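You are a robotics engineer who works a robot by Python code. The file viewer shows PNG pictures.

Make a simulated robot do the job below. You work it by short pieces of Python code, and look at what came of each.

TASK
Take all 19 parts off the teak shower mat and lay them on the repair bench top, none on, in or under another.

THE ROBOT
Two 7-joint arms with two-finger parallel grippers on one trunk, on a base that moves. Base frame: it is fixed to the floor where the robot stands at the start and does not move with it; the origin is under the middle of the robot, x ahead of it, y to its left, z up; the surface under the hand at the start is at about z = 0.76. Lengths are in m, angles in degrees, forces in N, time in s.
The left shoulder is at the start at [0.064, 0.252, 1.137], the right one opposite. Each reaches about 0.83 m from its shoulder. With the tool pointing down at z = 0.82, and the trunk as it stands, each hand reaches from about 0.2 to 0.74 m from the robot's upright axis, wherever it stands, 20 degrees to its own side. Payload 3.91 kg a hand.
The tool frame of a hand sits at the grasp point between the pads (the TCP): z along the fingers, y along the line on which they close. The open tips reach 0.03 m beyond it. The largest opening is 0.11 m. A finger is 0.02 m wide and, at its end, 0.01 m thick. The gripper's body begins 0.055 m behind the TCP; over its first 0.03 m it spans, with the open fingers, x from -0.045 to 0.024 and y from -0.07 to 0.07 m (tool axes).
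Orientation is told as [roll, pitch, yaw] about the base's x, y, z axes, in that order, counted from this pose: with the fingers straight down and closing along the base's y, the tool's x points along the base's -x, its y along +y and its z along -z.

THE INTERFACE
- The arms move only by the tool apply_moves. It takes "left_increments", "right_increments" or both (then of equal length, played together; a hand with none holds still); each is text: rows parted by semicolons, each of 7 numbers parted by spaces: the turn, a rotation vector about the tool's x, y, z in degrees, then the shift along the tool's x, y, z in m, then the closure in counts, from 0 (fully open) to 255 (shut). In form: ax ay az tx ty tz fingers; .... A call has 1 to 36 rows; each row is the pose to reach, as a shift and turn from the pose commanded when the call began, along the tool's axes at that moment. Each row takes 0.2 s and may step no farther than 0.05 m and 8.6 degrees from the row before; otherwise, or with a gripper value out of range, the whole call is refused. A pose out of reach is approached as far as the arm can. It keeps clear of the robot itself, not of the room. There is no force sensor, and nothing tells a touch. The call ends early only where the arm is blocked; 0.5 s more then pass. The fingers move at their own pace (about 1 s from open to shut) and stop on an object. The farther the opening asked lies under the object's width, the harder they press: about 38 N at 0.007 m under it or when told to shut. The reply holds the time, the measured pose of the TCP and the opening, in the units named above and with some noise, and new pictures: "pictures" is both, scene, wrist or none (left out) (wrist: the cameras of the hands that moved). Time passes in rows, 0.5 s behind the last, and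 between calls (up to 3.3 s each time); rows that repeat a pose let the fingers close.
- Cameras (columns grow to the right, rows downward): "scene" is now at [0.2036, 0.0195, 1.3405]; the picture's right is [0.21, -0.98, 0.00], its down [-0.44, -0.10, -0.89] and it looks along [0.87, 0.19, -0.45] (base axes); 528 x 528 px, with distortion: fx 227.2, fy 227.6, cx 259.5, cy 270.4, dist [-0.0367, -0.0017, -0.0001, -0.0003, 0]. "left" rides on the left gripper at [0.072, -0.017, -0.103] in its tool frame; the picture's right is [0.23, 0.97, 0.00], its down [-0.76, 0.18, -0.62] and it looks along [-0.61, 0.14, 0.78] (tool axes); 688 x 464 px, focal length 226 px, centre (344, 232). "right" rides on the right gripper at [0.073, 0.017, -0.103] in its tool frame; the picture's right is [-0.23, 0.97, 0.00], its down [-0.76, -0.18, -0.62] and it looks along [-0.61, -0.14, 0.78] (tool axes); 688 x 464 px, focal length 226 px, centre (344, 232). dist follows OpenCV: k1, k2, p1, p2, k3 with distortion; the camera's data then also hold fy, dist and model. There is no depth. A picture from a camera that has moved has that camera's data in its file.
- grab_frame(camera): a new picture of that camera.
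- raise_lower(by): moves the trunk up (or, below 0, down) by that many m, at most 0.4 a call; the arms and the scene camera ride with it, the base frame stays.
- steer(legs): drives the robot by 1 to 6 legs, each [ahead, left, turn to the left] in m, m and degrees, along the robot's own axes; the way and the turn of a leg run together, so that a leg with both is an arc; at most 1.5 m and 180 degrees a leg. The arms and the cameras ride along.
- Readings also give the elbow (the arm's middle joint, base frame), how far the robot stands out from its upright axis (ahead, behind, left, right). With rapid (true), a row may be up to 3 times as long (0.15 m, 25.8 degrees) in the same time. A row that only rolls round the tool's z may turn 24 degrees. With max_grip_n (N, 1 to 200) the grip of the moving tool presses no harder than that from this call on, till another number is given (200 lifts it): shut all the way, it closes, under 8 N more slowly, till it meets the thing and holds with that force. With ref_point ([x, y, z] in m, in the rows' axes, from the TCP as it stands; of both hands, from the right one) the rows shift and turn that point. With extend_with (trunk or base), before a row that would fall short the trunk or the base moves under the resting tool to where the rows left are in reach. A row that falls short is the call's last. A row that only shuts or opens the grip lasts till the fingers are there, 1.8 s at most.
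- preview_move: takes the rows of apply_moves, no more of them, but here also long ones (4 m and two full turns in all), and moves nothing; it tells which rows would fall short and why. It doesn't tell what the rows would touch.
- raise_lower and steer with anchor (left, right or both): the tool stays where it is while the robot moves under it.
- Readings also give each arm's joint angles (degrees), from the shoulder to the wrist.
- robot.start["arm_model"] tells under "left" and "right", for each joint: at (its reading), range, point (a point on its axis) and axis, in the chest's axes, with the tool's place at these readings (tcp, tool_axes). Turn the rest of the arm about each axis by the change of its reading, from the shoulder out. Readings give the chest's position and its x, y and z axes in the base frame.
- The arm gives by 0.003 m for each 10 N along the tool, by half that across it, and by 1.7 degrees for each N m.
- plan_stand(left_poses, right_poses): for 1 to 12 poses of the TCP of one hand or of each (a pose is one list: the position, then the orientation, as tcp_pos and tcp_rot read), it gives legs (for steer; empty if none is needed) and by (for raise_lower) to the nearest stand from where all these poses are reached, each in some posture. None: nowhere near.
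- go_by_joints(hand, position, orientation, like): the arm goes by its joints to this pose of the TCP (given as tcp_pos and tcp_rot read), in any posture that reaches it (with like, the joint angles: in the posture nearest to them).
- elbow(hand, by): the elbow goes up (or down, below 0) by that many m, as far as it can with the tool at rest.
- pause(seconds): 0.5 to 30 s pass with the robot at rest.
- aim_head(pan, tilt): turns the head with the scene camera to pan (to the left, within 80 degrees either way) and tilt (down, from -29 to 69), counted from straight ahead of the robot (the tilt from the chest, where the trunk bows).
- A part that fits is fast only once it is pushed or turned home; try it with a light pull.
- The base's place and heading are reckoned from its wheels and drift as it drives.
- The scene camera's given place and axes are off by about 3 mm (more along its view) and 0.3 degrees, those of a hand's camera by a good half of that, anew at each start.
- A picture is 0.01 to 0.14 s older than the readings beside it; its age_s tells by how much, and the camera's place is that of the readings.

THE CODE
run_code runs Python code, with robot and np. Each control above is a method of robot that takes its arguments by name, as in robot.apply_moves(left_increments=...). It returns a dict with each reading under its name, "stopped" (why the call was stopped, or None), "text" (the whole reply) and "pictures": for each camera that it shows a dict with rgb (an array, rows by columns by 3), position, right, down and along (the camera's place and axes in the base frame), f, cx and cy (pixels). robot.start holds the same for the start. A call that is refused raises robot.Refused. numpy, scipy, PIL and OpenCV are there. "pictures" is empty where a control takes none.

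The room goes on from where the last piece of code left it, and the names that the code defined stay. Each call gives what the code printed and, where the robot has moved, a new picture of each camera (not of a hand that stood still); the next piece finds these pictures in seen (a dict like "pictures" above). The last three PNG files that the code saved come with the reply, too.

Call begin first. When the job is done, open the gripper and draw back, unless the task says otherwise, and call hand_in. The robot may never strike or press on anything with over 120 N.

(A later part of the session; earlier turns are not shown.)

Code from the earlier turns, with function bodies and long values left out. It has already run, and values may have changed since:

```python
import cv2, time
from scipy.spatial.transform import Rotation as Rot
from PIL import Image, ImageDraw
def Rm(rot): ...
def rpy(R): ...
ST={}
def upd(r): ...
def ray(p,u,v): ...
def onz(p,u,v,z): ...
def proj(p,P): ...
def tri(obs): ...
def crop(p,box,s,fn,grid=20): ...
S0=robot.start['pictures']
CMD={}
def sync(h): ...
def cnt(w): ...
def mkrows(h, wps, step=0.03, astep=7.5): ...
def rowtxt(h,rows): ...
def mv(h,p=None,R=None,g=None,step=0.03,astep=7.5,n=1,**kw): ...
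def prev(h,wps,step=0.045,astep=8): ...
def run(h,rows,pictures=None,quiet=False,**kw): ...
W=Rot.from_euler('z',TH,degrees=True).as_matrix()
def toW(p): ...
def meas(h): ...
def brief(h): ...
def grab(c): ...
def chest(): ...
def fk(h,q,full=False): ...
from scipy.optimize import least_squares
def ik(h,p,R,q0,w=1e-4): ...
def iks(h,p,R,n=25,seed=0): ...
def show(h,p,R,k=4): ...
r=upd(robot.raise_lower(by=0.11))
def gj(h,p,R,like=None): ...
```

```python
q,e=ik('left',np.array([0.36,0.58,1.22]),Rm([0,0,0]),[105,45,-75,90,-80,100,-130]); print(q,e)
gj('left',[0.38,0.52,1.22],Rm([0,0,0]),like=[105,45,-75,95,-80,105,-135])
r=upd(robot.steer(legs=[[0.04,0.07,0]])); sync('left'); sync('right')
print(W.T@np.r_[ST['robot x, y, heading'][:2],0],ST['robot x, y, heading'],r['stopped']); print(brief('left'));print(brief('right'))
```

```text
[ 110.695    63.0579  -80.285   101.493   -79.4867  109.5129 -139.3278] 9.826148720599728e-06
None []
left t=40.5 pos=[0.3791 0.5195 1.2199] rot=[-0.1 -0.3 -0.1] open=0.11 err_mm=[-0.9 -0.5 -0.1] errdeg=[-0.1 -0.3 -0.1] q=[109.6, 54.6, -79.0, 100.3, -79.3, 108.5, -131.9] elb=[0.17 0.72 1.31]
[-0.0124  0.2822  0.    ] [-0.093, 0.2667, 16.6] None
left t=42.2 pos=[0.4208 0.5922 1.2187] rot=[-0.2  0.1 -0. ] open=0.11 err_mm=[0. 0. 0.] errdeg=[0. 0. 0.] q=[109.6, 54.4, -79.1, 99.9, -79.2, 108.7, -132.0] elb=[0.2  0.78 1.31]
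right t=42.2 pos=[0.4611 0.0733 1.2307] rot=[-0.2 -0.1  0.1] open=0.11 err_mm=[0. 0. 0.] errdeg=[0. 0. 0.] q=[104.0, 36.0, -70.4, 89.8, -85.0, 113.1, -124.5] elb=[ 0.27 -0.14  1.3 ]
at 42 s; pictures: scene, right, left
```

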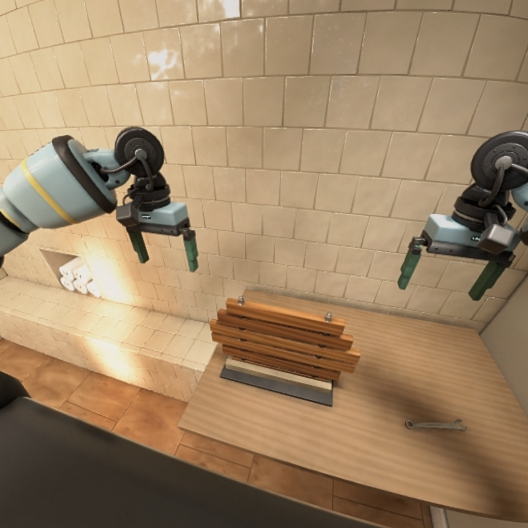

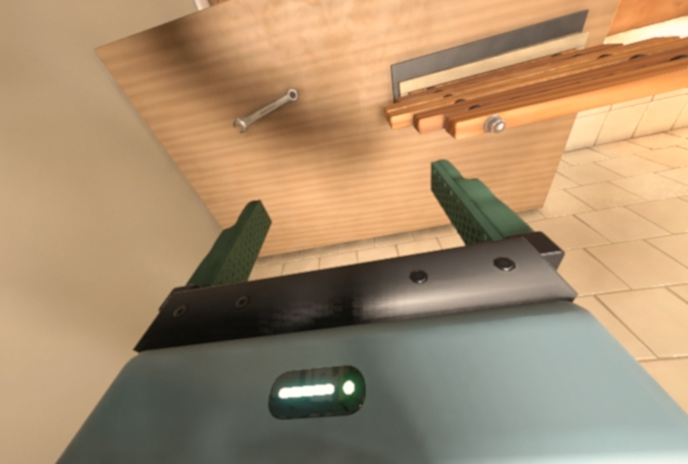

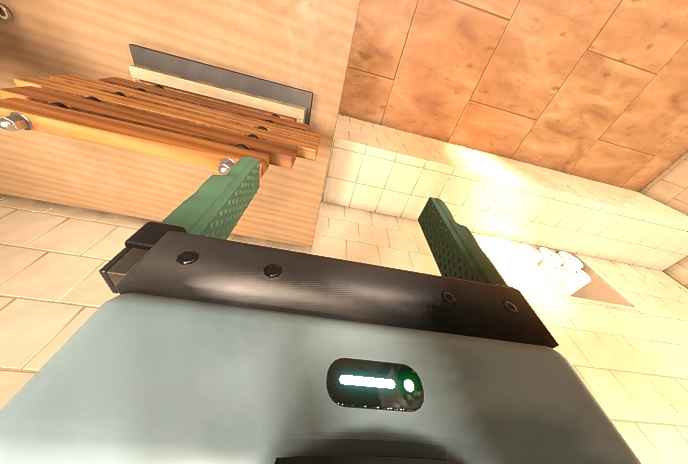

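```python
V={}
mv('left',[0.49,0.46,1.17],Rm([0,0,0]))
ims=[]
for y in (0,90,180,270):
    mv('left',[0.49,0.46,1.125],Rm([0,0,y])); 
    V['B%d'%y]=p=grab('left')
    ims.append(crop(p,(290,120,410,240),5,'t.png',10))
def sheet(ims,fn,nc=2):
    w=max(i.width for i in ims);h=max(i.height for i in ims);nr=(len(ims)+nc-1)//nc
    s=Image.new('RGB',(w*nc,h*nr))
    for k,i in enumerate(ims): s.paste(i,((k%nc)*w,(k//nc)*h))
    s.save(fn)
import os; os.remove('t.png')
sheet(ims,'a.png')
```

```text
left t=43.9 pos=[0.4899 0.4592 1.1731] rot=[-0.1  0.2 -0. ] open=0.11 err_mm=[-0.1 -0.8  3.1] errdeg=[-0.1  0.2  0. ] q=[107.0, 32.2, -85.8, 84.8, -82.9, 99.8, -126.5] elb=[0.29 0.69 1.31]
left t=44.8 pos=[0.4885 0.4602 1.1259] rot=[-0.2  0.1 -0. ] open=0.11 err_mm=[-1.5  0.2  0.9] errdeg=[-0.2  0.1  0. ] q=[102.8, 33.3, -87.3, 87.4, -86.0, 95.6, -125.6] elb=[0.29 0.69 1.28]
left t=47.5 pos=[0.4895 0.4614 1.1256] rot=[ 0.   0.  90.3] open=0.11 err_mm=[-0.5  1.4  0.6] errdeg=[-0.  -0.   0.3] q=[104.5, 33.3, -89.4, 87.2, -84.7, 94.4, -35.6] elb=[0.29 0.69 1.29]
left t=50.2 pos=[0.4901 0.46   1.1273] rot=[ -0.2   0.  180. ] open=0.11 err_mm=[ 0.1 -0.   2.3] errdeg=[ 0.2 -0.  -0. ] q=[106.2, 32.8, -92.3, 86.7, -83.2, 92.9, 54.0] elb=[0.29 0.69 1.3 ]
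left t=53.0 pos=[0.4883 0.46   1.1263] rot=[ -0.1  -0.2 -89.9] open=0.11 err_mm=[-1.7 -0.   1.3] errdeg=[-0.2  0.1  0.1] q=[109.5, 32.9, -97.3, 87.0, -80.1, 89.6, 143.6] elb=[0.28 0.69 1.31]
at 53 s; pictures: scene, left, a.png
```

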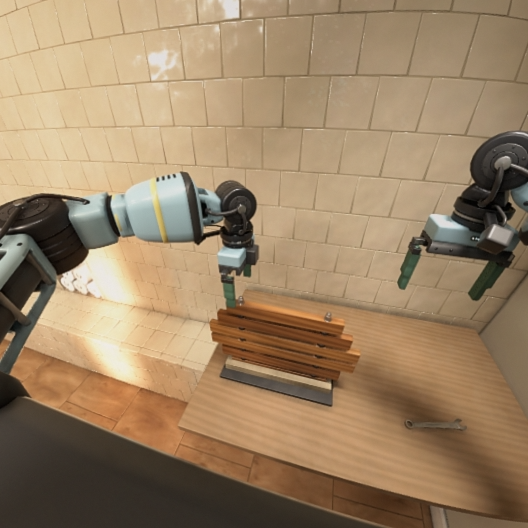

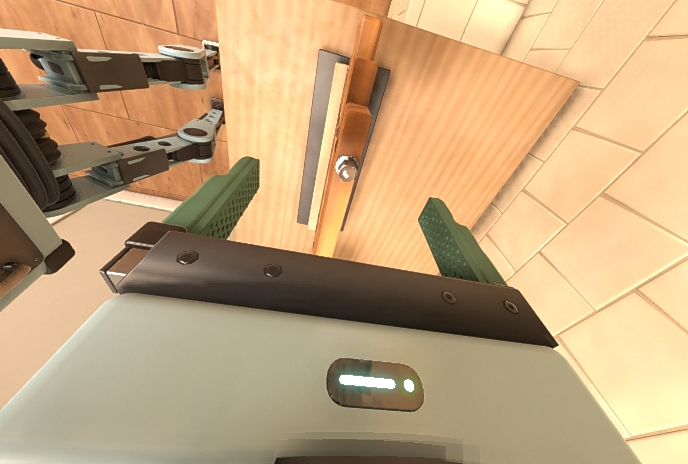

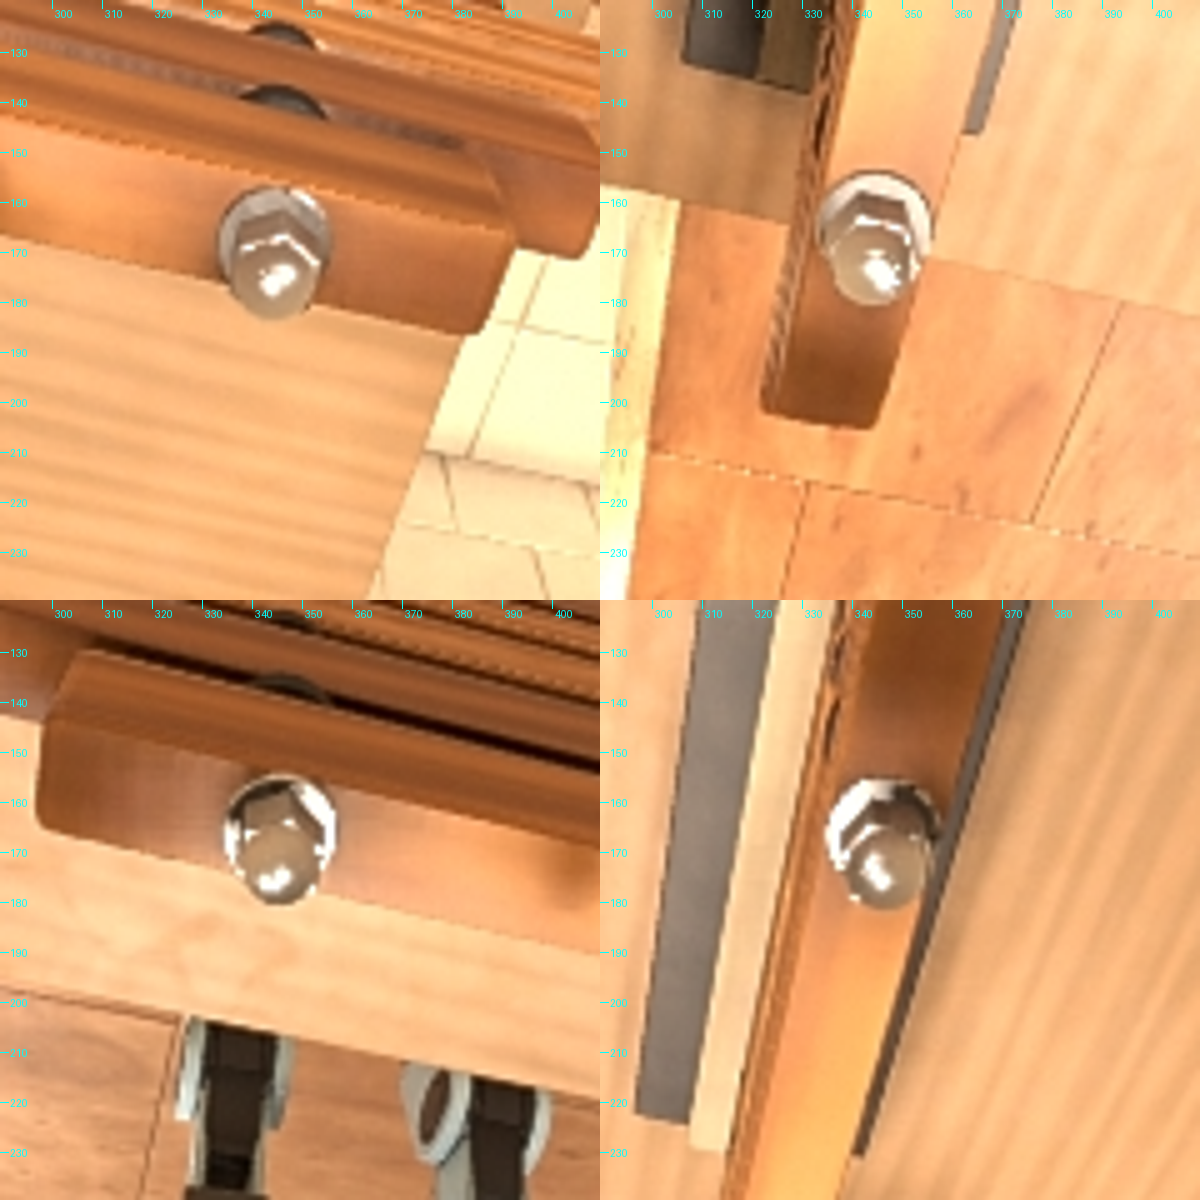

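```python
X,e=tri([(V['B0'],344.3,168.2),(V['B90'],344.5,164.8),(V['B180'],345.5,165.8),(V['B270'],346.3,166.5)]); print('washer',X,e)
X,e=tri([(V['B0'],343.8,174.8),(V['B90'],343.8,172),(V['B180'],344.5,172.5),(V['B270'],346,173)]); print('dome',X,e)
mv('left',[0.49,0.46,1.15],Rm([0,0,270]))
mv('left',[0.49,0.24,1.15],Rm([0,0,270]))
ims=[]
for y in (270,180,90,0):
    mv('left',[0.49,0.24,1.125],Rm([0,0,y])); 
    V['A%d'%y]=p=grab('left')
    ims.append(crop(p,(290,120,410,240),5,'/tmp/t.png',10))
sheet(ims[::-1],'a.png')
```

```text
washer [0.4912 0.4594 1.047 ] [0.0012, 0.0013, 0.0002, 0.0018]
dome [0.4912 0.4596 1.0605] [0.0007, 0.0008, 0.0006, 0.0015]
left t=53.7 pos=[0.4881 0.4587 1.1518] rot=[  0.   -0.1 -90.1] open=0.11 err_mm=[-1.9 -1.3  1.8] errdeg=[-0.1  0.  -0.1] q=[111.4, 32.5, -96.1, 86.1, -78.6, 92.1, 143.1] elb=[0.28 0.69 1.33]
left t=55.8 pos=[0.4903 0.2398 1.15  ] rot=[ -0.1  -0.1 -90.1] open=0.11 err_mm=[ 0.3 -0.2 -0. ] errdeg=[-0.1  0.1 -0.1] q=[109.6, -1.5, -94.2, 59.9, -77.5, 92.1, 151.1] elb=[0.32 0.49 1.32]
left t=56.4 pos=[0.4897 0.2416 1.1251] rot=[  0.1  -0.2 -90.1] open=0.11 err_mm=[-0.3  1.6  0.1] errdeg=[-0.2 -0.1 -0.1] q=[107.6, -0.9, -95.3, 61.9, -78.8, 89.8, 152.2] elb=[0.32 0.5  1.31]
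left t=59.1 pos=[0.4895 0.2412 1.1253] rot=[ -0.1  -0.3 179.8] open=0.11 err_mm=[-0.5  1.2  0.3] errdeg=[ 0.1  0.3 -0.2] q=[105.5, -1.0, -91.7, 61.4, -82.3, 92.2, 62.3] elb=[0.32 0.5  1.3 ]
left t=62.0 pos=[0.4894 0.2413 1.1256] rot=[ 0.2 -0.1 89.8] open=0.11 err_mm=[-0.6  1.3  0.6] errdeg=[ 0.1  0.2 -0.2] q=[104.1, -0.9, -89.1, 61.6, -84.7, 93.8, -27.5] elb=[0.33 0.49 1.29]
left t=64.9 pos=[0.4896 0.2392 1.1262] rot=[-0.1 -0.1  0.1] open=0.11 err_mm=[-0.4 -0.8  1.2] errdeg=[-0.1 -0.1  0.1] q=[103.0, -0.8, -87.5, 61.9, -86.6, 94.4, -116.9] elb=[0.32 0.5  1.29]
at 65 s; pictures: scene, left, t.png, a.png
```

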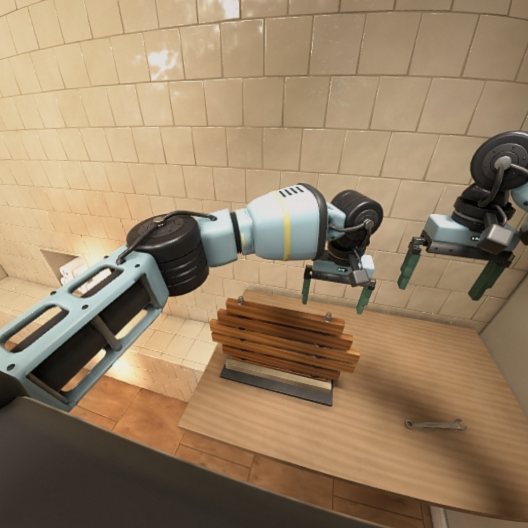

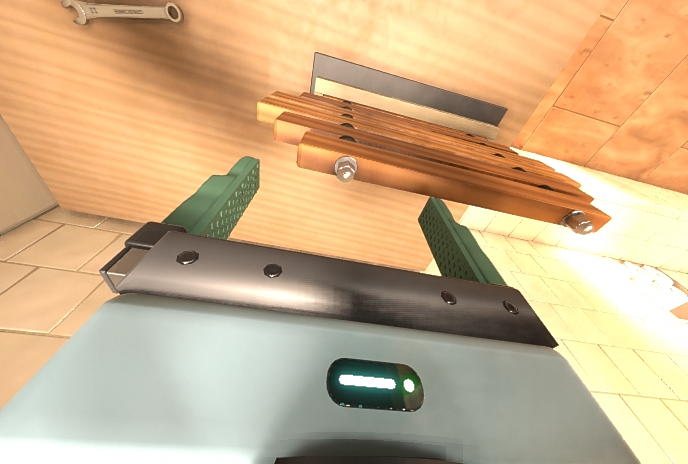

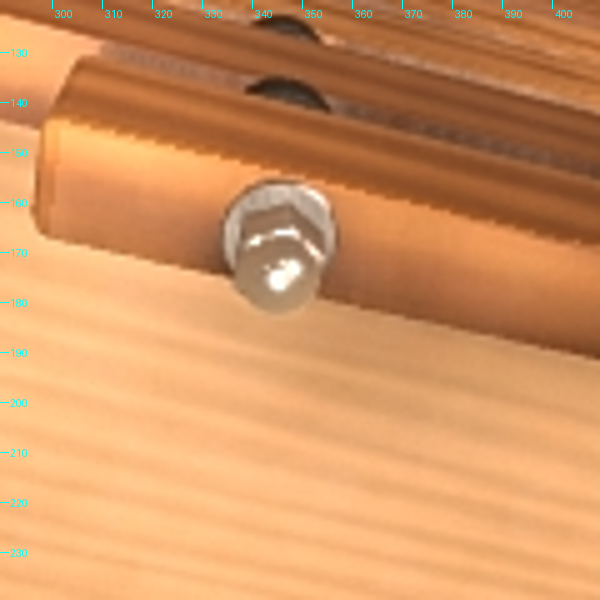

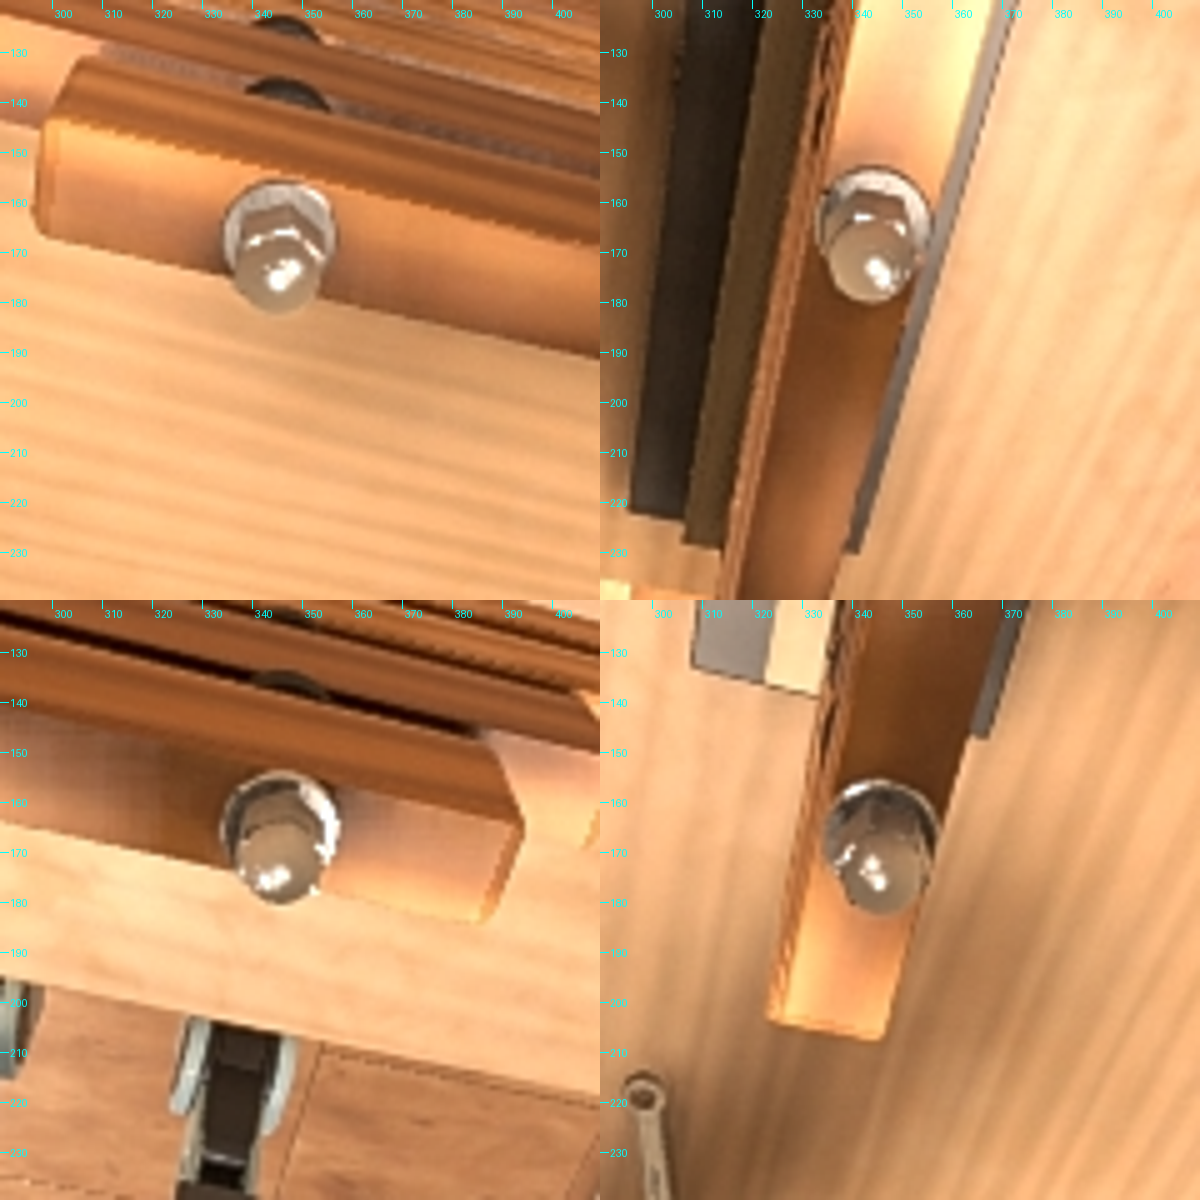

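```python
def crop(p,box,s,fn=None,grid=20,pts=(),lines=()):
    box=tuple(int(round(b)) for b in box)
    im=Image.fromarray(p['rgb']).crop(box); im=im.resize((im.width*s,im.height*s),Image.BICUBIC)
    d=ImageDraw.Draw(im)
    T=lambda uv:((uv[0]-box[0]+.5)*s,(uv[1]-box[1]+.5)*s)
    if grid:
        for u in range((box[0]//grid+1)*grid,box[2],grid):
            x=(u-box[0]+.5)*s; d.line([x,0,x,8],fill=(0,255,255)); d.text((x+2,8),str(u),fill=(0,255,255))
        for v in range((box[1]//grid+1)*grid,box[3],grid):
            y=(v-box[1]+.5)*s; d.line([0,y,8,y],fill=(0,255,255)); d.text((10,y-5),str(v),fill=(0,255,255))
    for P in pts:
        x,y=T(proj(p,P)[0]); d.line([x-4,y,x+4,y],fill=(255,0,255)); d.line([x,y-4,x,y+4],fill=(255,0,255))
    for Ls in lines:
        d.line([T(u) for u in proj(p,np.array(Ls))],fill=(0,0,255))
    if fn: im.save(fn)
    return im
def around(p,P,r,s,**k):
    u,v=proj(p,np.array(P,float))[0]; return crop(p,(u-r,v-r,u+r,v+r),s,**k)
def circ(c,r,n=36,ph=0): 
    t=np.radians(ph)+np.linspace(0,2*np.pi,n+1); return np.array(c)+np.c_[r*np.cos(t),r*np.sin(t),0*t]
X,e=tri([(V['A0'],345.4,166.5),(V['A90'],344.3,163.8),(V['A180'],345.7,165.2),(V['A270'],345.7,166.7)]); print('washer',X,e)
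X,e=tri([(V['A0'],344.8,173.8),(V['A90'],343.8,171.3),(V['A180'],345.5,171.8),(V['A270'],345.5,173.8)]); print('dome',X,e)
p=V['A0']; P,R=meas('left')
tips=[P+R@np.array([x,y,0.03]) for x in(-.01,.01) for y in(-.065,-.055,.055,.065)]
a=crop(p,(200,140,290,230),7,grid=10,pts=tips); b=crop(p,(400,180,490,270),7,grid=10,pts=tips)
sheet([a,b],'a.png')
print(R.T@(p['position']-P), R.T@np.array([p['right'],p['down'],p['along']]).T)
```

```text
washer [0.4909 0.2399 1.047 ] [0.0007, 0.0009, 0.0009, 0.0016]
dome [0.4911 0.2399 1.0611] [0.0002, 0.0005, 0.0006, 0.0012]
[ 0.0717 -0.0166 -0.1019] [[ 0.2254 -0.7611 -0.6081]
 [ 0.9742  0.1761  0.1407]
 [-0.0001 -0.6242  0.7812]]
at 65 s; pictures: a.png
```

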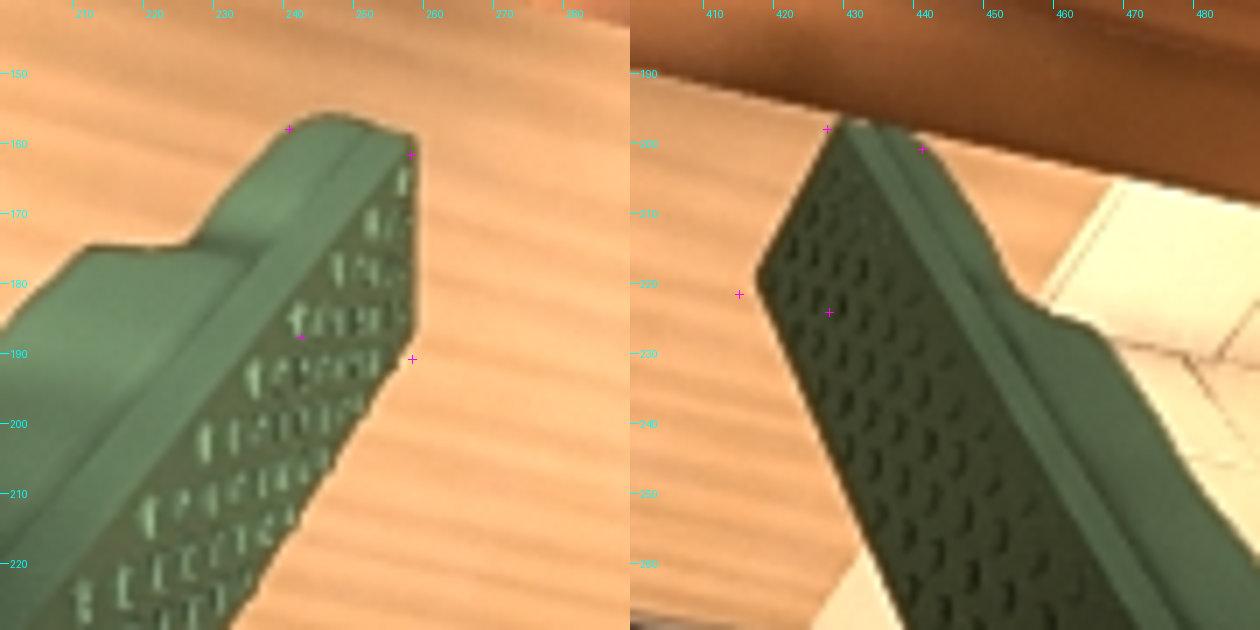

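```python
CAL={'left':np.zeros(6),'right':np.zeros(6),'scene':np.zeros(6)}
def corr(p,x):
    C=np.array([p['right'],p['down'],p['along']]).T
    q=dict(p); q['position']=p['position']+C@x[:3]; C2=C@Rot.from_rotvec(x[3:]).as_matrix()
    q['right'],q['down'],q['along']=C2.T; return q
def pin(p,P):
    d=np.atleast_2d(P)-p['position']; z=d@p['along']
    return np.c_[p['cx']+p['f']*(d@p['right'])/z,p['cy']+p['f']*(d@p['down'])/z]
RAW=dict(V)
camT=dict(position=np.array([0.0720,-0.0168,-0.1025]),f=225.8,cx=344.,cy=232.)
# average nominal mount from repeated readings
ms=[]
for i in range(6):
    p=grab('left'); P,R=meas('left'); ms.append(np.r_[R.T@(p['position']-P),(R.T@np.array([p['right'],p['down'],p['along']]).T).T.ravel()]); print(P,rpy(R),p['position'])
m=np.mean(ms,0); print(m[:3],np.std(ms,0)[:3])
camT.update(position=m[:3],right=m[3:6],down=m[6:9],along=m[9:12])
fing=[((.01,-.055,.03),(259.0,158.5)),((-.01,-.055,.03),(259.0,188.5)),((.01,.055,.03),(429.7,195.8)),((-.01,.055,.03),(417.2,219.4))]
obs={'wB':[('B0',344.3,168.2),('B90',344.5,164.8),('B180',345.5,165.8),('B270',346.3,166.5)],
'dB':[('B0',343.8,174.8),('B90',343.8,172),('B180',344.5,172.5),('B270',346,173)],
'wA':[('A0',345.4,166.5),('A90',344.3,163.8),('A180',345.7,165.2),('A270',345.7,166.7)],
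'dA':[('A0',344.8,173.8),('A90',343.8,171.3),('A180',345.5,171.8),('A270',345.5,173.8)]}
def res(x):
    r=[x[:3]/0.002,x[3:6]/np.radians(0.25)]
    c=corr(camT,x[:6])
    for P,uv in fing: r.append((pin(c,np.array(P))[0]-uv)/0.8)
    for i,(k,o) in enumerate(obs.items()):
        for n,u,v in o: r.append((pin(corr(RAW[n],x[:6]),x[6+3*i:9+3*i])[0]-[u,v])/0.6)
    return np.concatenate(r)
s=least_squares(res,np.r_[np.zeros(6),.49,.46,1.047,.49,.46,1.06,.49,.24,1.047,.49,.24,1.06],x_scale=0.001)
print(s.x[:3]*1000,np.degrees(s.x[3:6]),s.x[6:].reshape(-1,3)); print(np.round(s.fun,1))
CAL['left']=s.x[:6]
V={k:corr(p,CAL['left']) for k,p in RAW.items()}
```

```text
[0.4896 0.2392 1.1262] [-0.1 -0.1  0.1] [0.4177 0.2227 1.228 ]
[0.4896 0.2392 1.1262] [-0.1 -0.1  0.1] [0.4177 0.2227 1.228 ]
[0.4896 0.2392 1.1262] [-0.1 -0.1  0.1] [0.4177 0.2227 1.228 ]
[0.4896 0.2392 1.1262] [-0.1 -0.1  0.1] [0.4177 0.2227 1.228 ]
[0.4896 0.2392 1.1262] [-0.1 -0.1  0.1] [0.4177 0.2227 1.228 ]
[0.4896 0.2392 1.1262] [-0.1 -0.1  0.1] [0.4177 0.2227 1.228 ]
[ 0.0717 -0.0166 -0.1019] [0. 0. 0.]
[-0.5559  1.2907  1.0561] [-0.0344 -0.0577 -0.0199] [[0.4912 0.4594 1.0513]
 [0.4912 0.4596 1.0644]
 [0.4909 0.2399 1.0513]
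 [0.4911 0.2399 1.0651]]
[-0.3  0.6  0.5 -0.1 -0.2 -0.1 -0.3  0.4 -0.1 -0.2 -0.4 -0.2 -0.7  0.3
 -0.8  0.7 -0.8  1.1  1.7 -0.4 -1.9 -1.4  0.6  1.1  0.3  0.9  2.8 -0.5
 -1.2 -1.5  0.2  0.3 -0.1  0.6  0.3 -1.4 -1.7  0.5  1.4  0.5  0.5 -0.1
  0.7 -1.1 -0.9  0.6]
at 65 s; pictures: none, as the robot has not moved
```

```python
_grab=grab
def grab(c): return corr(_grab(c),CAL[c])
def rect(p,c,half=0.016,n=400,marks=True):
    # top view on plane z=c[2]; picture up = +a, left = +b
    t=np.linspace(half,-half,n); A,B=np.meshgrid(t,t,indexing='ij')
    P=np.c_[A.ravel()+c[0],B.ravel()+c[1],np.full(n*n,c[2])]
    uv=(proj(p,P) if 'dist' in p else pin(p,P)).astype(np.float32)
    im=Image.fromarray(cv2.remap(p['rgb'],uv[:,0].reshape(n,n),uv[:,1].reshape(n,n),cv2.INTER_CUBIC))
    if marks:
        d=ImageDraw.Draw(im); d.line([n/2-6,n/2,n/2+6,n/2],fill=(255,0,255)); d.line([n/2,n/2-6,n/2,n/2+6],fill=(255,0,255))
    return im
RA=np.array([0.4910,0.2399]);RB=np.array([0.4912,0.4595])
ims=[rect(V[k+str(y)],np.r_[c,1.0513]) for k,c in(('A',RA),('B',RB)) for y in(0,90,180,270)]
sheet(ims,'a.png',4)
```

```text
at 65 s; pictures: a.png
```

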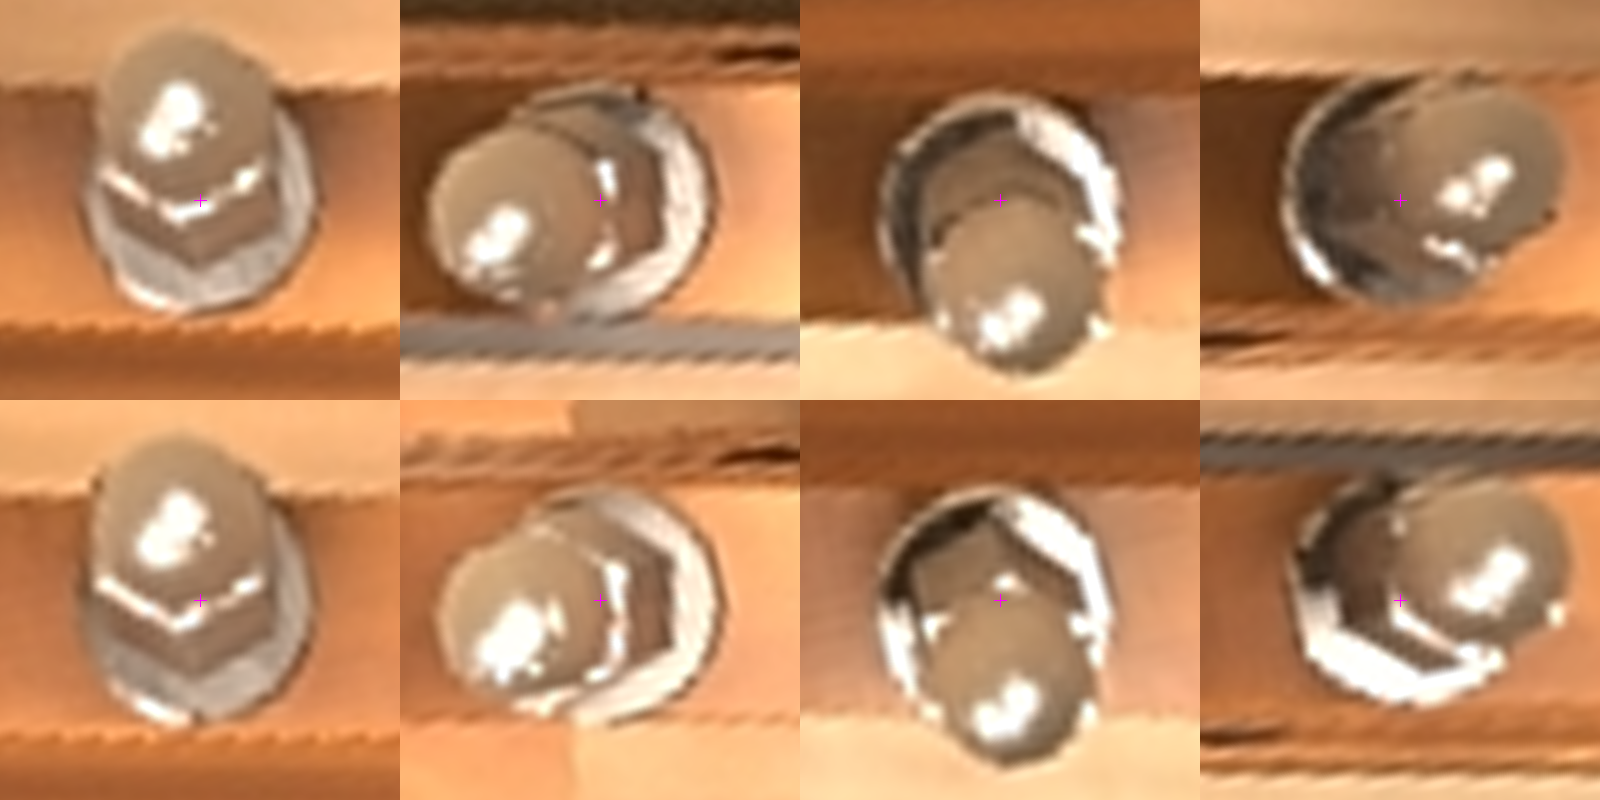

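```python
mv('left',[0.491,0.30,1.125],Rm([0,0,0]),cnt(0.02))
mv('left',[0.491,0.30,1.088],step=0.015)
for z in np.arange(1.086,1.0705,-0.0015):
    mv('left',[0.491,0.30,z],quiet=True); P,R=meas('left'); print(round(z,4),P,round((P[2]-z)*1000,1),np.round(rpy(R),1))
    if P[2]-z>0.0035: break
mv('left',[0.491,0.30,1.11])
```

```text
left t=66.0 pos=[0.4917 0.3022 1.1247] rot=[ 0.  -0.1  0.1] open=0.0204 err_mm=[ 0.7  2.2 -0.3] errdeg=[ 0.  -0.1  0.1] q=[102.8, 9.6, -87.3, 72.2, -86.5, 94.9, -117.2] elb=[0.32 0.56 1.29]
left t=66.9 pos=[0.4927 0.3    1.0885] rot=[ 0.1 -0.1  0.1] open=0.0204 err_mm=[ 1.7 -0.   0.5] errdeg=[ 0.1 -0.1  0.1] q=[99.7, 9.5, -89.1, 72.4, -88.8, 91.9, -117.1] elb=[0.32 0.56 1.27]
1.086 [0.4911 0.3006 1.0862] 0.2 [ 0.1 -0.1  0.1]
1.0845 [0.4913 0.3014 1.0864] 1.9 [ 0.1 -0.1  0.1]
1.083 [0.4913 0.3011 1.0839] 0.9 [ 0.1 -0.1  0.1]
1.0815 [0.4909 0.3004 1.0832] 1.7 [ 0.1 -0.1  0.1]
1.08 [0.4914 0.3002 1.0829] 2.9 [ 0.1 -0.1  0.1]
1.0785 [0.4918 0.3014 1.0823] 3.8 [ 0.  -0.1  0.1]
left t=70.5 pos=[0.489  0.2992 1.1113] rot=[ 0.1 -0.1  0.1] open=0.0202 err_mm=[-2.  -0.8  1.3] errdeg=[ 0.1 -0.1  0.1] q=[101.6, 9.6, -87.9, 72.8, -87.5, 93.8, -116.6] elb=[0.32 0.56 1.28]
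at 70 s; pictures: scene, left
```

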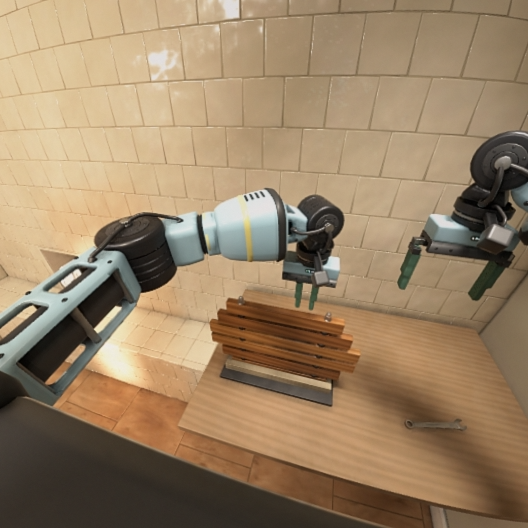

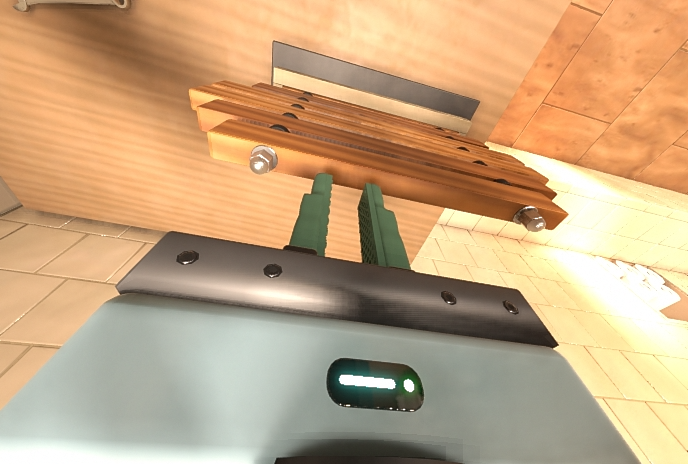

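```python
MOUNT={}
for h in('left','right'):
    p=S0[h]; P=np.array(robot.start[h+'_tcp_pos']);R=Rm(robot.start[h+'_tcp_rot'])
    MOUNT[h]=(R.T@(p['position']-P),R.T@np.array([p['right'],p['down'],p['along']]).T)
def Rdir(az,el):
    # fingers point to azimuth az, el degrees below the horizontal; camera on top; closing line horizontal
    return Rot.from_euler('z',az,degrees=True).as_matrix()@Rm([0,-(90-el),0])
print(Rdir(0,0), Rdir(0,90))
```

```text
[[-0.  0.  1.]
 [ 0.  1.  0.]
 [-1.  0. -0.]] [[-1.  0.  0.]
 [ 0.  1.  0.]
 [ 0.  0. -1.]]
at 70 s; pictures: none, as the robot has not moved
```

```python
def Rdir(az,el):
    return Rot.from_euler('z',az,degrees=True).as_matrix()@Rm([0,-(90-el),0])@np.diag([-1.,-1,1])
def tcp_for_cam(h,cam,R): return np.array(cam)-R@MOUNT[h][0]
Robs=Rdir(50,0)
cam=np.array([0.491,0.24,1.075])-0.20*np.array([np.cos(np.radians(50)),np.sin(np.radians(50)),0])
Pobs=tcp_for_cam('right',cam,Robs); print(Pobs)
show('right',Pobs,Robs,8)
show('left',[0.475,0.24,0.85],Rdir(0,35),6)
show('left',[0.475,0.46,1.08],Rdir(0,35),6)
```

```text
[0.4157 0.1782 1.0013]
code20:8: UserWarning: Gimbal lock detected. Setting third angle to zero since it is not possible to uniquely determine all angles.
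  show('right',Pobs,Robs,8)
right [0.4157 0.1782 1.0013] [130.  90.   0.]
   29 [  24.   45.  -47.  115.  -16.   -1. -122.] [ 0.08 -0.19  1.02]
   29 [  24.   45.  -47.  115.  -15.   -1. -123.] [ 0.08 -0.19  1.02]
   29 [  24.   45.  -47.  115.  -11.   -1. -127.] [ 0.08 -0.19  1.02]
   29 [   4.   12.   -9.  115. -103.   40.  -59.] [ 0.   -0.04  0.93]
   29 [   5.   18.  -14.  115. -101.   33.  -57.] [ 0.01 -0.07  0.94]
   29 [  9.  27. -22. 115. -98.  23. -53.] [ 0.03 -0.11  0.95]
   29 [ 14.  36. -32. 115. -96.  12. -49.] [ 0.05 -0.15  0.98]
   29 [ 14.  36. -32. 115. -96.  13. -49.] [ 0.05 -0.15  0.98]
left [0.475, 0.24, 0.85] [  0.  55. 180.]
   27 [ 47.   4. -78.  80. -16. -73. -98.] [0.21 0.52 1.  ]
   24 [  38.    1.  -65.   80.  -24.  -70. -108.] [0.17 0.51 0.97]
   23 [  37.    0.  -65.   80.  -25.  -70. -109.] [0.17 0.51 0.97]
   22 [  35.   -1.  -62.   80.  -26.  -69. -111.] [0.16 0.5  0.97]
   22 [  35.   -1.  -61.   80.  -27.  -68. -111.] [0.16 0.5  0.97]
   22 [  34.   -1.  -60.   80.  -27.  -68. -112.] [0.15 0.5  0.96]
left [0.475, 0.46, 1.08] [  0.  55. 180.]
   17 [  60.   42.  -60.  127.   17.  -88. -113.] [0.21 0.74 1.11]
   17 [  60.   42.  -60.  127.   17.  -88. -114.] [0.21 0.74 1.1 ]
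   17 [  59.   42.  -59.  127.   17.  -88. -114.] [0.21 0.74 1.1 ]
   17 [  62.   43.  -62.  127.   18.  -87. -112.] [0.21 0.74 1.11]
   17 [  56.   40.  -55.  127.   16.  -89. -117.] [0.21 0.73 1.09]
   17 [  63.   43.  -64.  127.   18.  -87. -111.] [0.21 0.74 1.12]
at 70 s; pictures: none, as the robot has not moved
```

```python
import warnings; warnings.filterwarnings('ignore')
mv('right',[0.40,-0.03,1.15],Rm([0,0,0]),cnt(0.01))
gj('right',[0.36,0.0,1.05],Rdir(30,15),like=[24,45,-47,115,-16,-20,-122])
mv('right',[0.37,0.12,1.0],Robs)
mv('right',Pobs,Robs)
```

```text
right t=72.0 pos=[ 0.4004 -0.0276  1.1498] rot=[ 0.  -0.4  0.1] open=0.0097 err_mm=[ 0.4  2.4 -0.2] errdeg=[ 0.  -0.4  0.1] q=[103.6, 59.7, -82.3, 109.7, -83.4, 100.4, -129.2] elb=[ 0.19 -0.24  1.28]
None []
right t=77.2 pos=[0.36   0.0001 1.0495] rot=[  -0.2   75.1 -149.8] open=0.0097 err_mm=[ 0.   0.1 -0.5] errdeg=[ 0.1 -0.1  0.4] q=[-22.0, 79.6, -2.3, 137.7, -26.3, -18.3, -90.0] elb=[-0.01 -0.3   1.19]
right t=78.7 pos=[0.371  0.1189 1.0002] rot=[129.9  90.    0. ] open=0.0097 err_mm=[ 1.  -1.1  0.2] errdeg=[ 0.  -0.   0.1] q=[5.2, 50.5, -29.6, 121.3, -36.5, 8.2, -103.5] elb=[ 0.01 -0.22  1.03]
right t=79.8 pos=[0.4146 0.1768 1.0025] rot=[129.9  90.    0. ] open=0.0097 err_mm=[-1.1 -1.4  1.2] errdeg=[ 0.  -0.   0.1] q=[24.1, 45.5, -47.3, 115.3, -38.0, -0.4, -100.1] elb=[ 0.08 -0.19  1.02]
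at 80 s; pictures: scene, right
```

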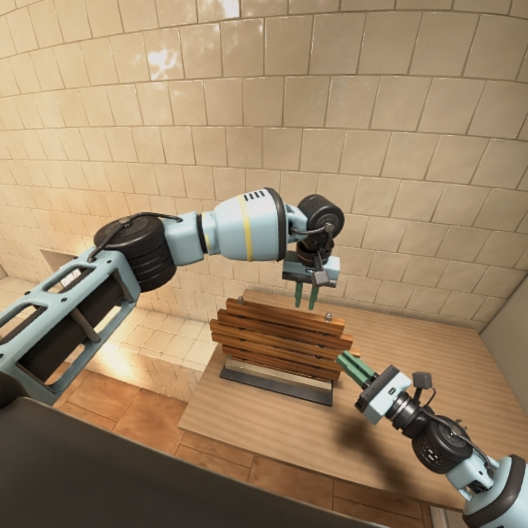

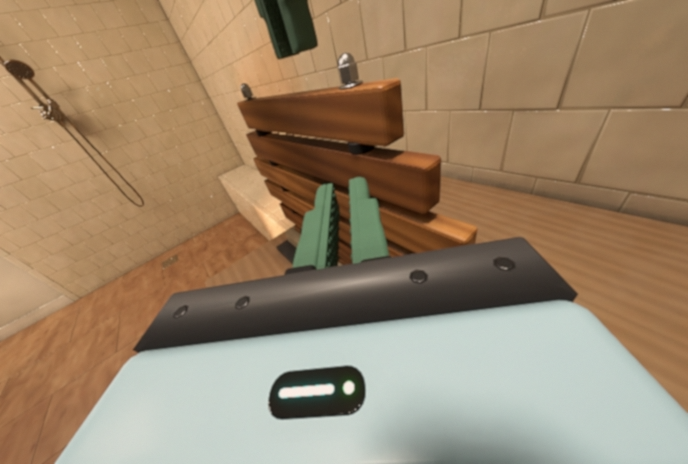

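```python
ims=[]
mv('left',[0.491,0.24,1.115],Rm([0,0,0]),cnt(0.04))
for z in (1.088,1.084,1.081,1.078):
    mv('left',[0.491,0.24,z],step=0.012); p=grab('right'); V['side%.3f'%z]=p
    ims.append(crop(p,(300,30,400,110),7,grid=10))
mv('left',[0.491,0.24,1.088])
sheet(ims,'a.png')
```

```text
left t=80.9 pos=[0.4906 0.2383 1.1146] rot=[ 0.2  0.1 -0. ] open=0.0399 err_mm=[-0.4 -1.7 -0.4] errdeg=[ 0.2  0.1 -0. ] q=[102.2, -0.8, -87.7, 62.0, -87.4, 94.2, -117.1] elb=[0.32 0.5  1.28]
left t=81.9 pos=[0.4903 0.2415 1.0894] rot=[ 0.1  0.  -0. ] open=0.0399 err_mm=[-0.7  1.5  1.4] errdeg=[ 0.1 -0.  -0. ] q=[100.1, -0.4, -89.0, 62.9, -88.8, 92.0, -116.7] elb=[0.33 0.5  1.27]
left t=82.4 pos=[0.4893 0.2414 1.0846] rot=[ 0.1  0.  -0. ] open=0.0399 err_mm=[-1.7  1.4  0.6] errdeg=[ 0.1 -0.  -0. ] q=[99.7, -0.4, -89.2, 63.0, -89.1, 91.6, -116.7] elb=[0.33 0.5  1.27]
left t=82.9 pos=[0.4914 0.2406 1.0829] rot=[ 0.1  0.  -0. ] open=0.04 err_mm=[0.4 0.6 1.9] errdeg=[ 0.1 -0.  -0. ] q=[99.4, -0.6, -89.3, 62.7, -89.2, 91.4, -116.8] elb=[0.33 0.5  1.26]
left t=83.6 pos=[0.489  0.2398 1.0825] rot=[ 0.1 -0.1 -0.1] open=0.0398 err_mm=[-2.  -0.2  4.5] errdeg=[ 0.1 -0.1 -0.1] q=[99.3, -0.5, -89.3, 62.9, -89.3, 91.3, -116.7] elb=[0.33 0.5  1.26]
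left t=84.2 pos=[0.4906 0.2411 1.0895] rot=[ 0.2  0.  -0.1] open=0.0398 err_mm=[-0.4  1.1  1.5] errdeg=[ 0.2 -0.  -0.1] q=[100.0, -0.2, -89.0, 63.1, -88.9, 91.9, -116.7] elb=[0.33 0.5  1.27]
at 84 s; pictures: scene, right, left, a.png
```

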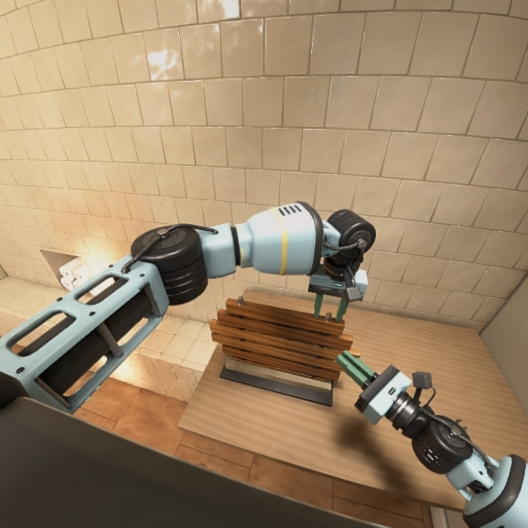

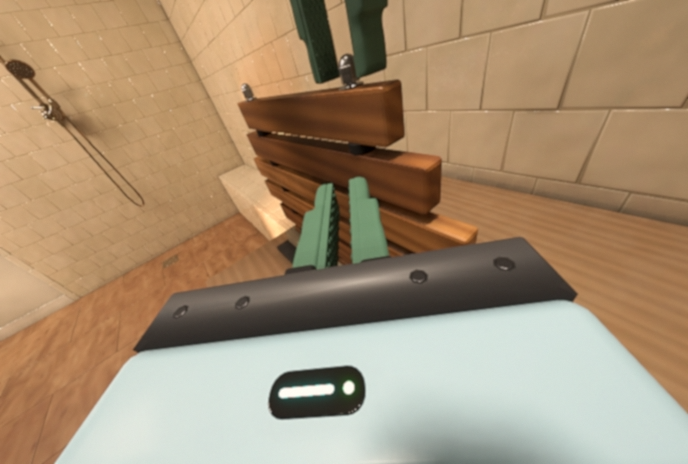

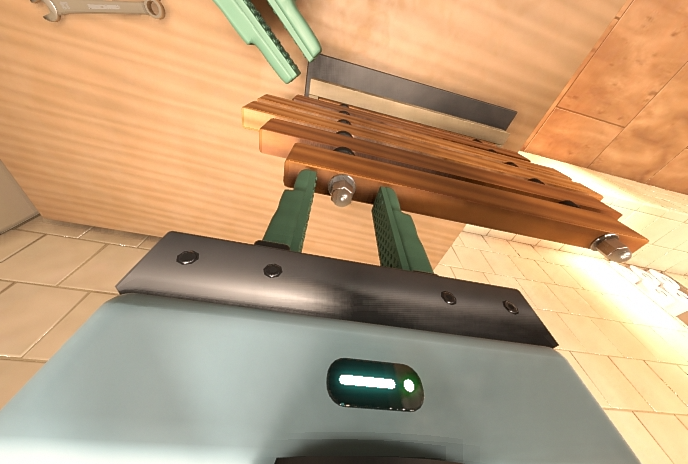

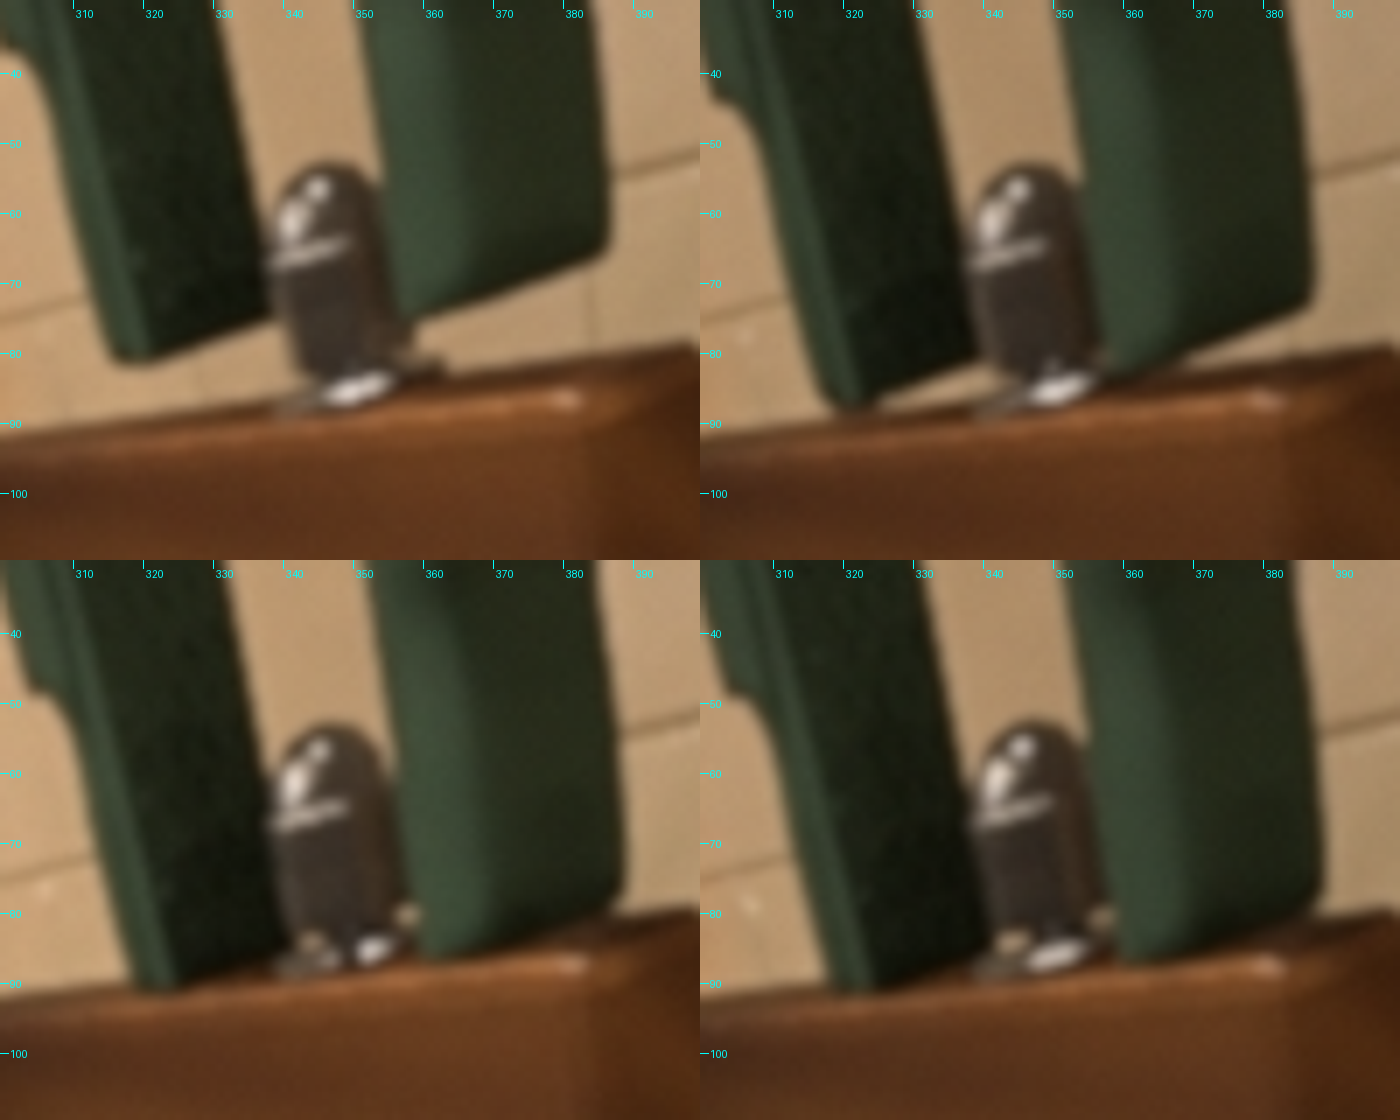

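```python
for i in range(5):
    upd(robot.pause(seconds=0.5)); print(meas('left')[0],ST['left_joint angles'],meas('right')[0])
ZS=1.0826
mv('left',[0.491,0.2399,1.0868],Rm([0,0,0]),cnt(0.03))
for i in range(3):
    upd(robot.pause(seconds=0.5)); print(meas('left')[0],ST['left_joint angles'])
```

```text
[0.4907 0.2412 1.0896] [100.0, -0.3, -89.0, 63.1, -88.9, 91.9, -116.7] [0.4166 0.1778 1.0029]
[0.4907 0.2411 1.0895] [100.0, -0.3, -89.0, 63.1, -88.9, 91.9, -116.7] [0.4165 0.1778 1.0028]
[0.4907 0.2411 1.0895] [100.0, -0.3, -89.0, 63.1, -88.9, 91.9, -116.7] [0.4165 0.1779 1.0028]
[0.4907 0.2411 1.0895] [100.0, -0.3, -89.0, 63.1, -88.9, 91.9, -116.7] [0.4165 0.1779 1.0028]
[0.4907 0.2411 1.0894] [100.0, -0.3, -89.0, 63.1, -88.9, 91.9, -116.7] [0.4166 0.1778 1.0028]
left t=87.3 pos=[0.4896 0.2417 1.0867] rot=[ 0.2  0.  -0.1] open=0.0302 err_mm=[-1.4  1.8 -0.1] errdeg=[ 0.2 -0.  -0.1] q=[99.9, -0.3, -89.1, 63.1, -88.9, 91.9, -116.7] elb=[0.32 0.5  1.27]
[0.4896 0.2418 1.0868] [99.9, -0.3, -89.1, 63.1, -88.9, 91.9, -116.7]
[0.4896 0.2418 1.0868] [99.9, -0.3, -89.1, 63.1, -88.9, 91.9, -116.7]
[0.4896 0.2417 1.0868] [99.9, -0.3, -89.1, 63.1, -88.9, 91.9, -116.7]
at 89 s; pictures: scene, right, left
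```

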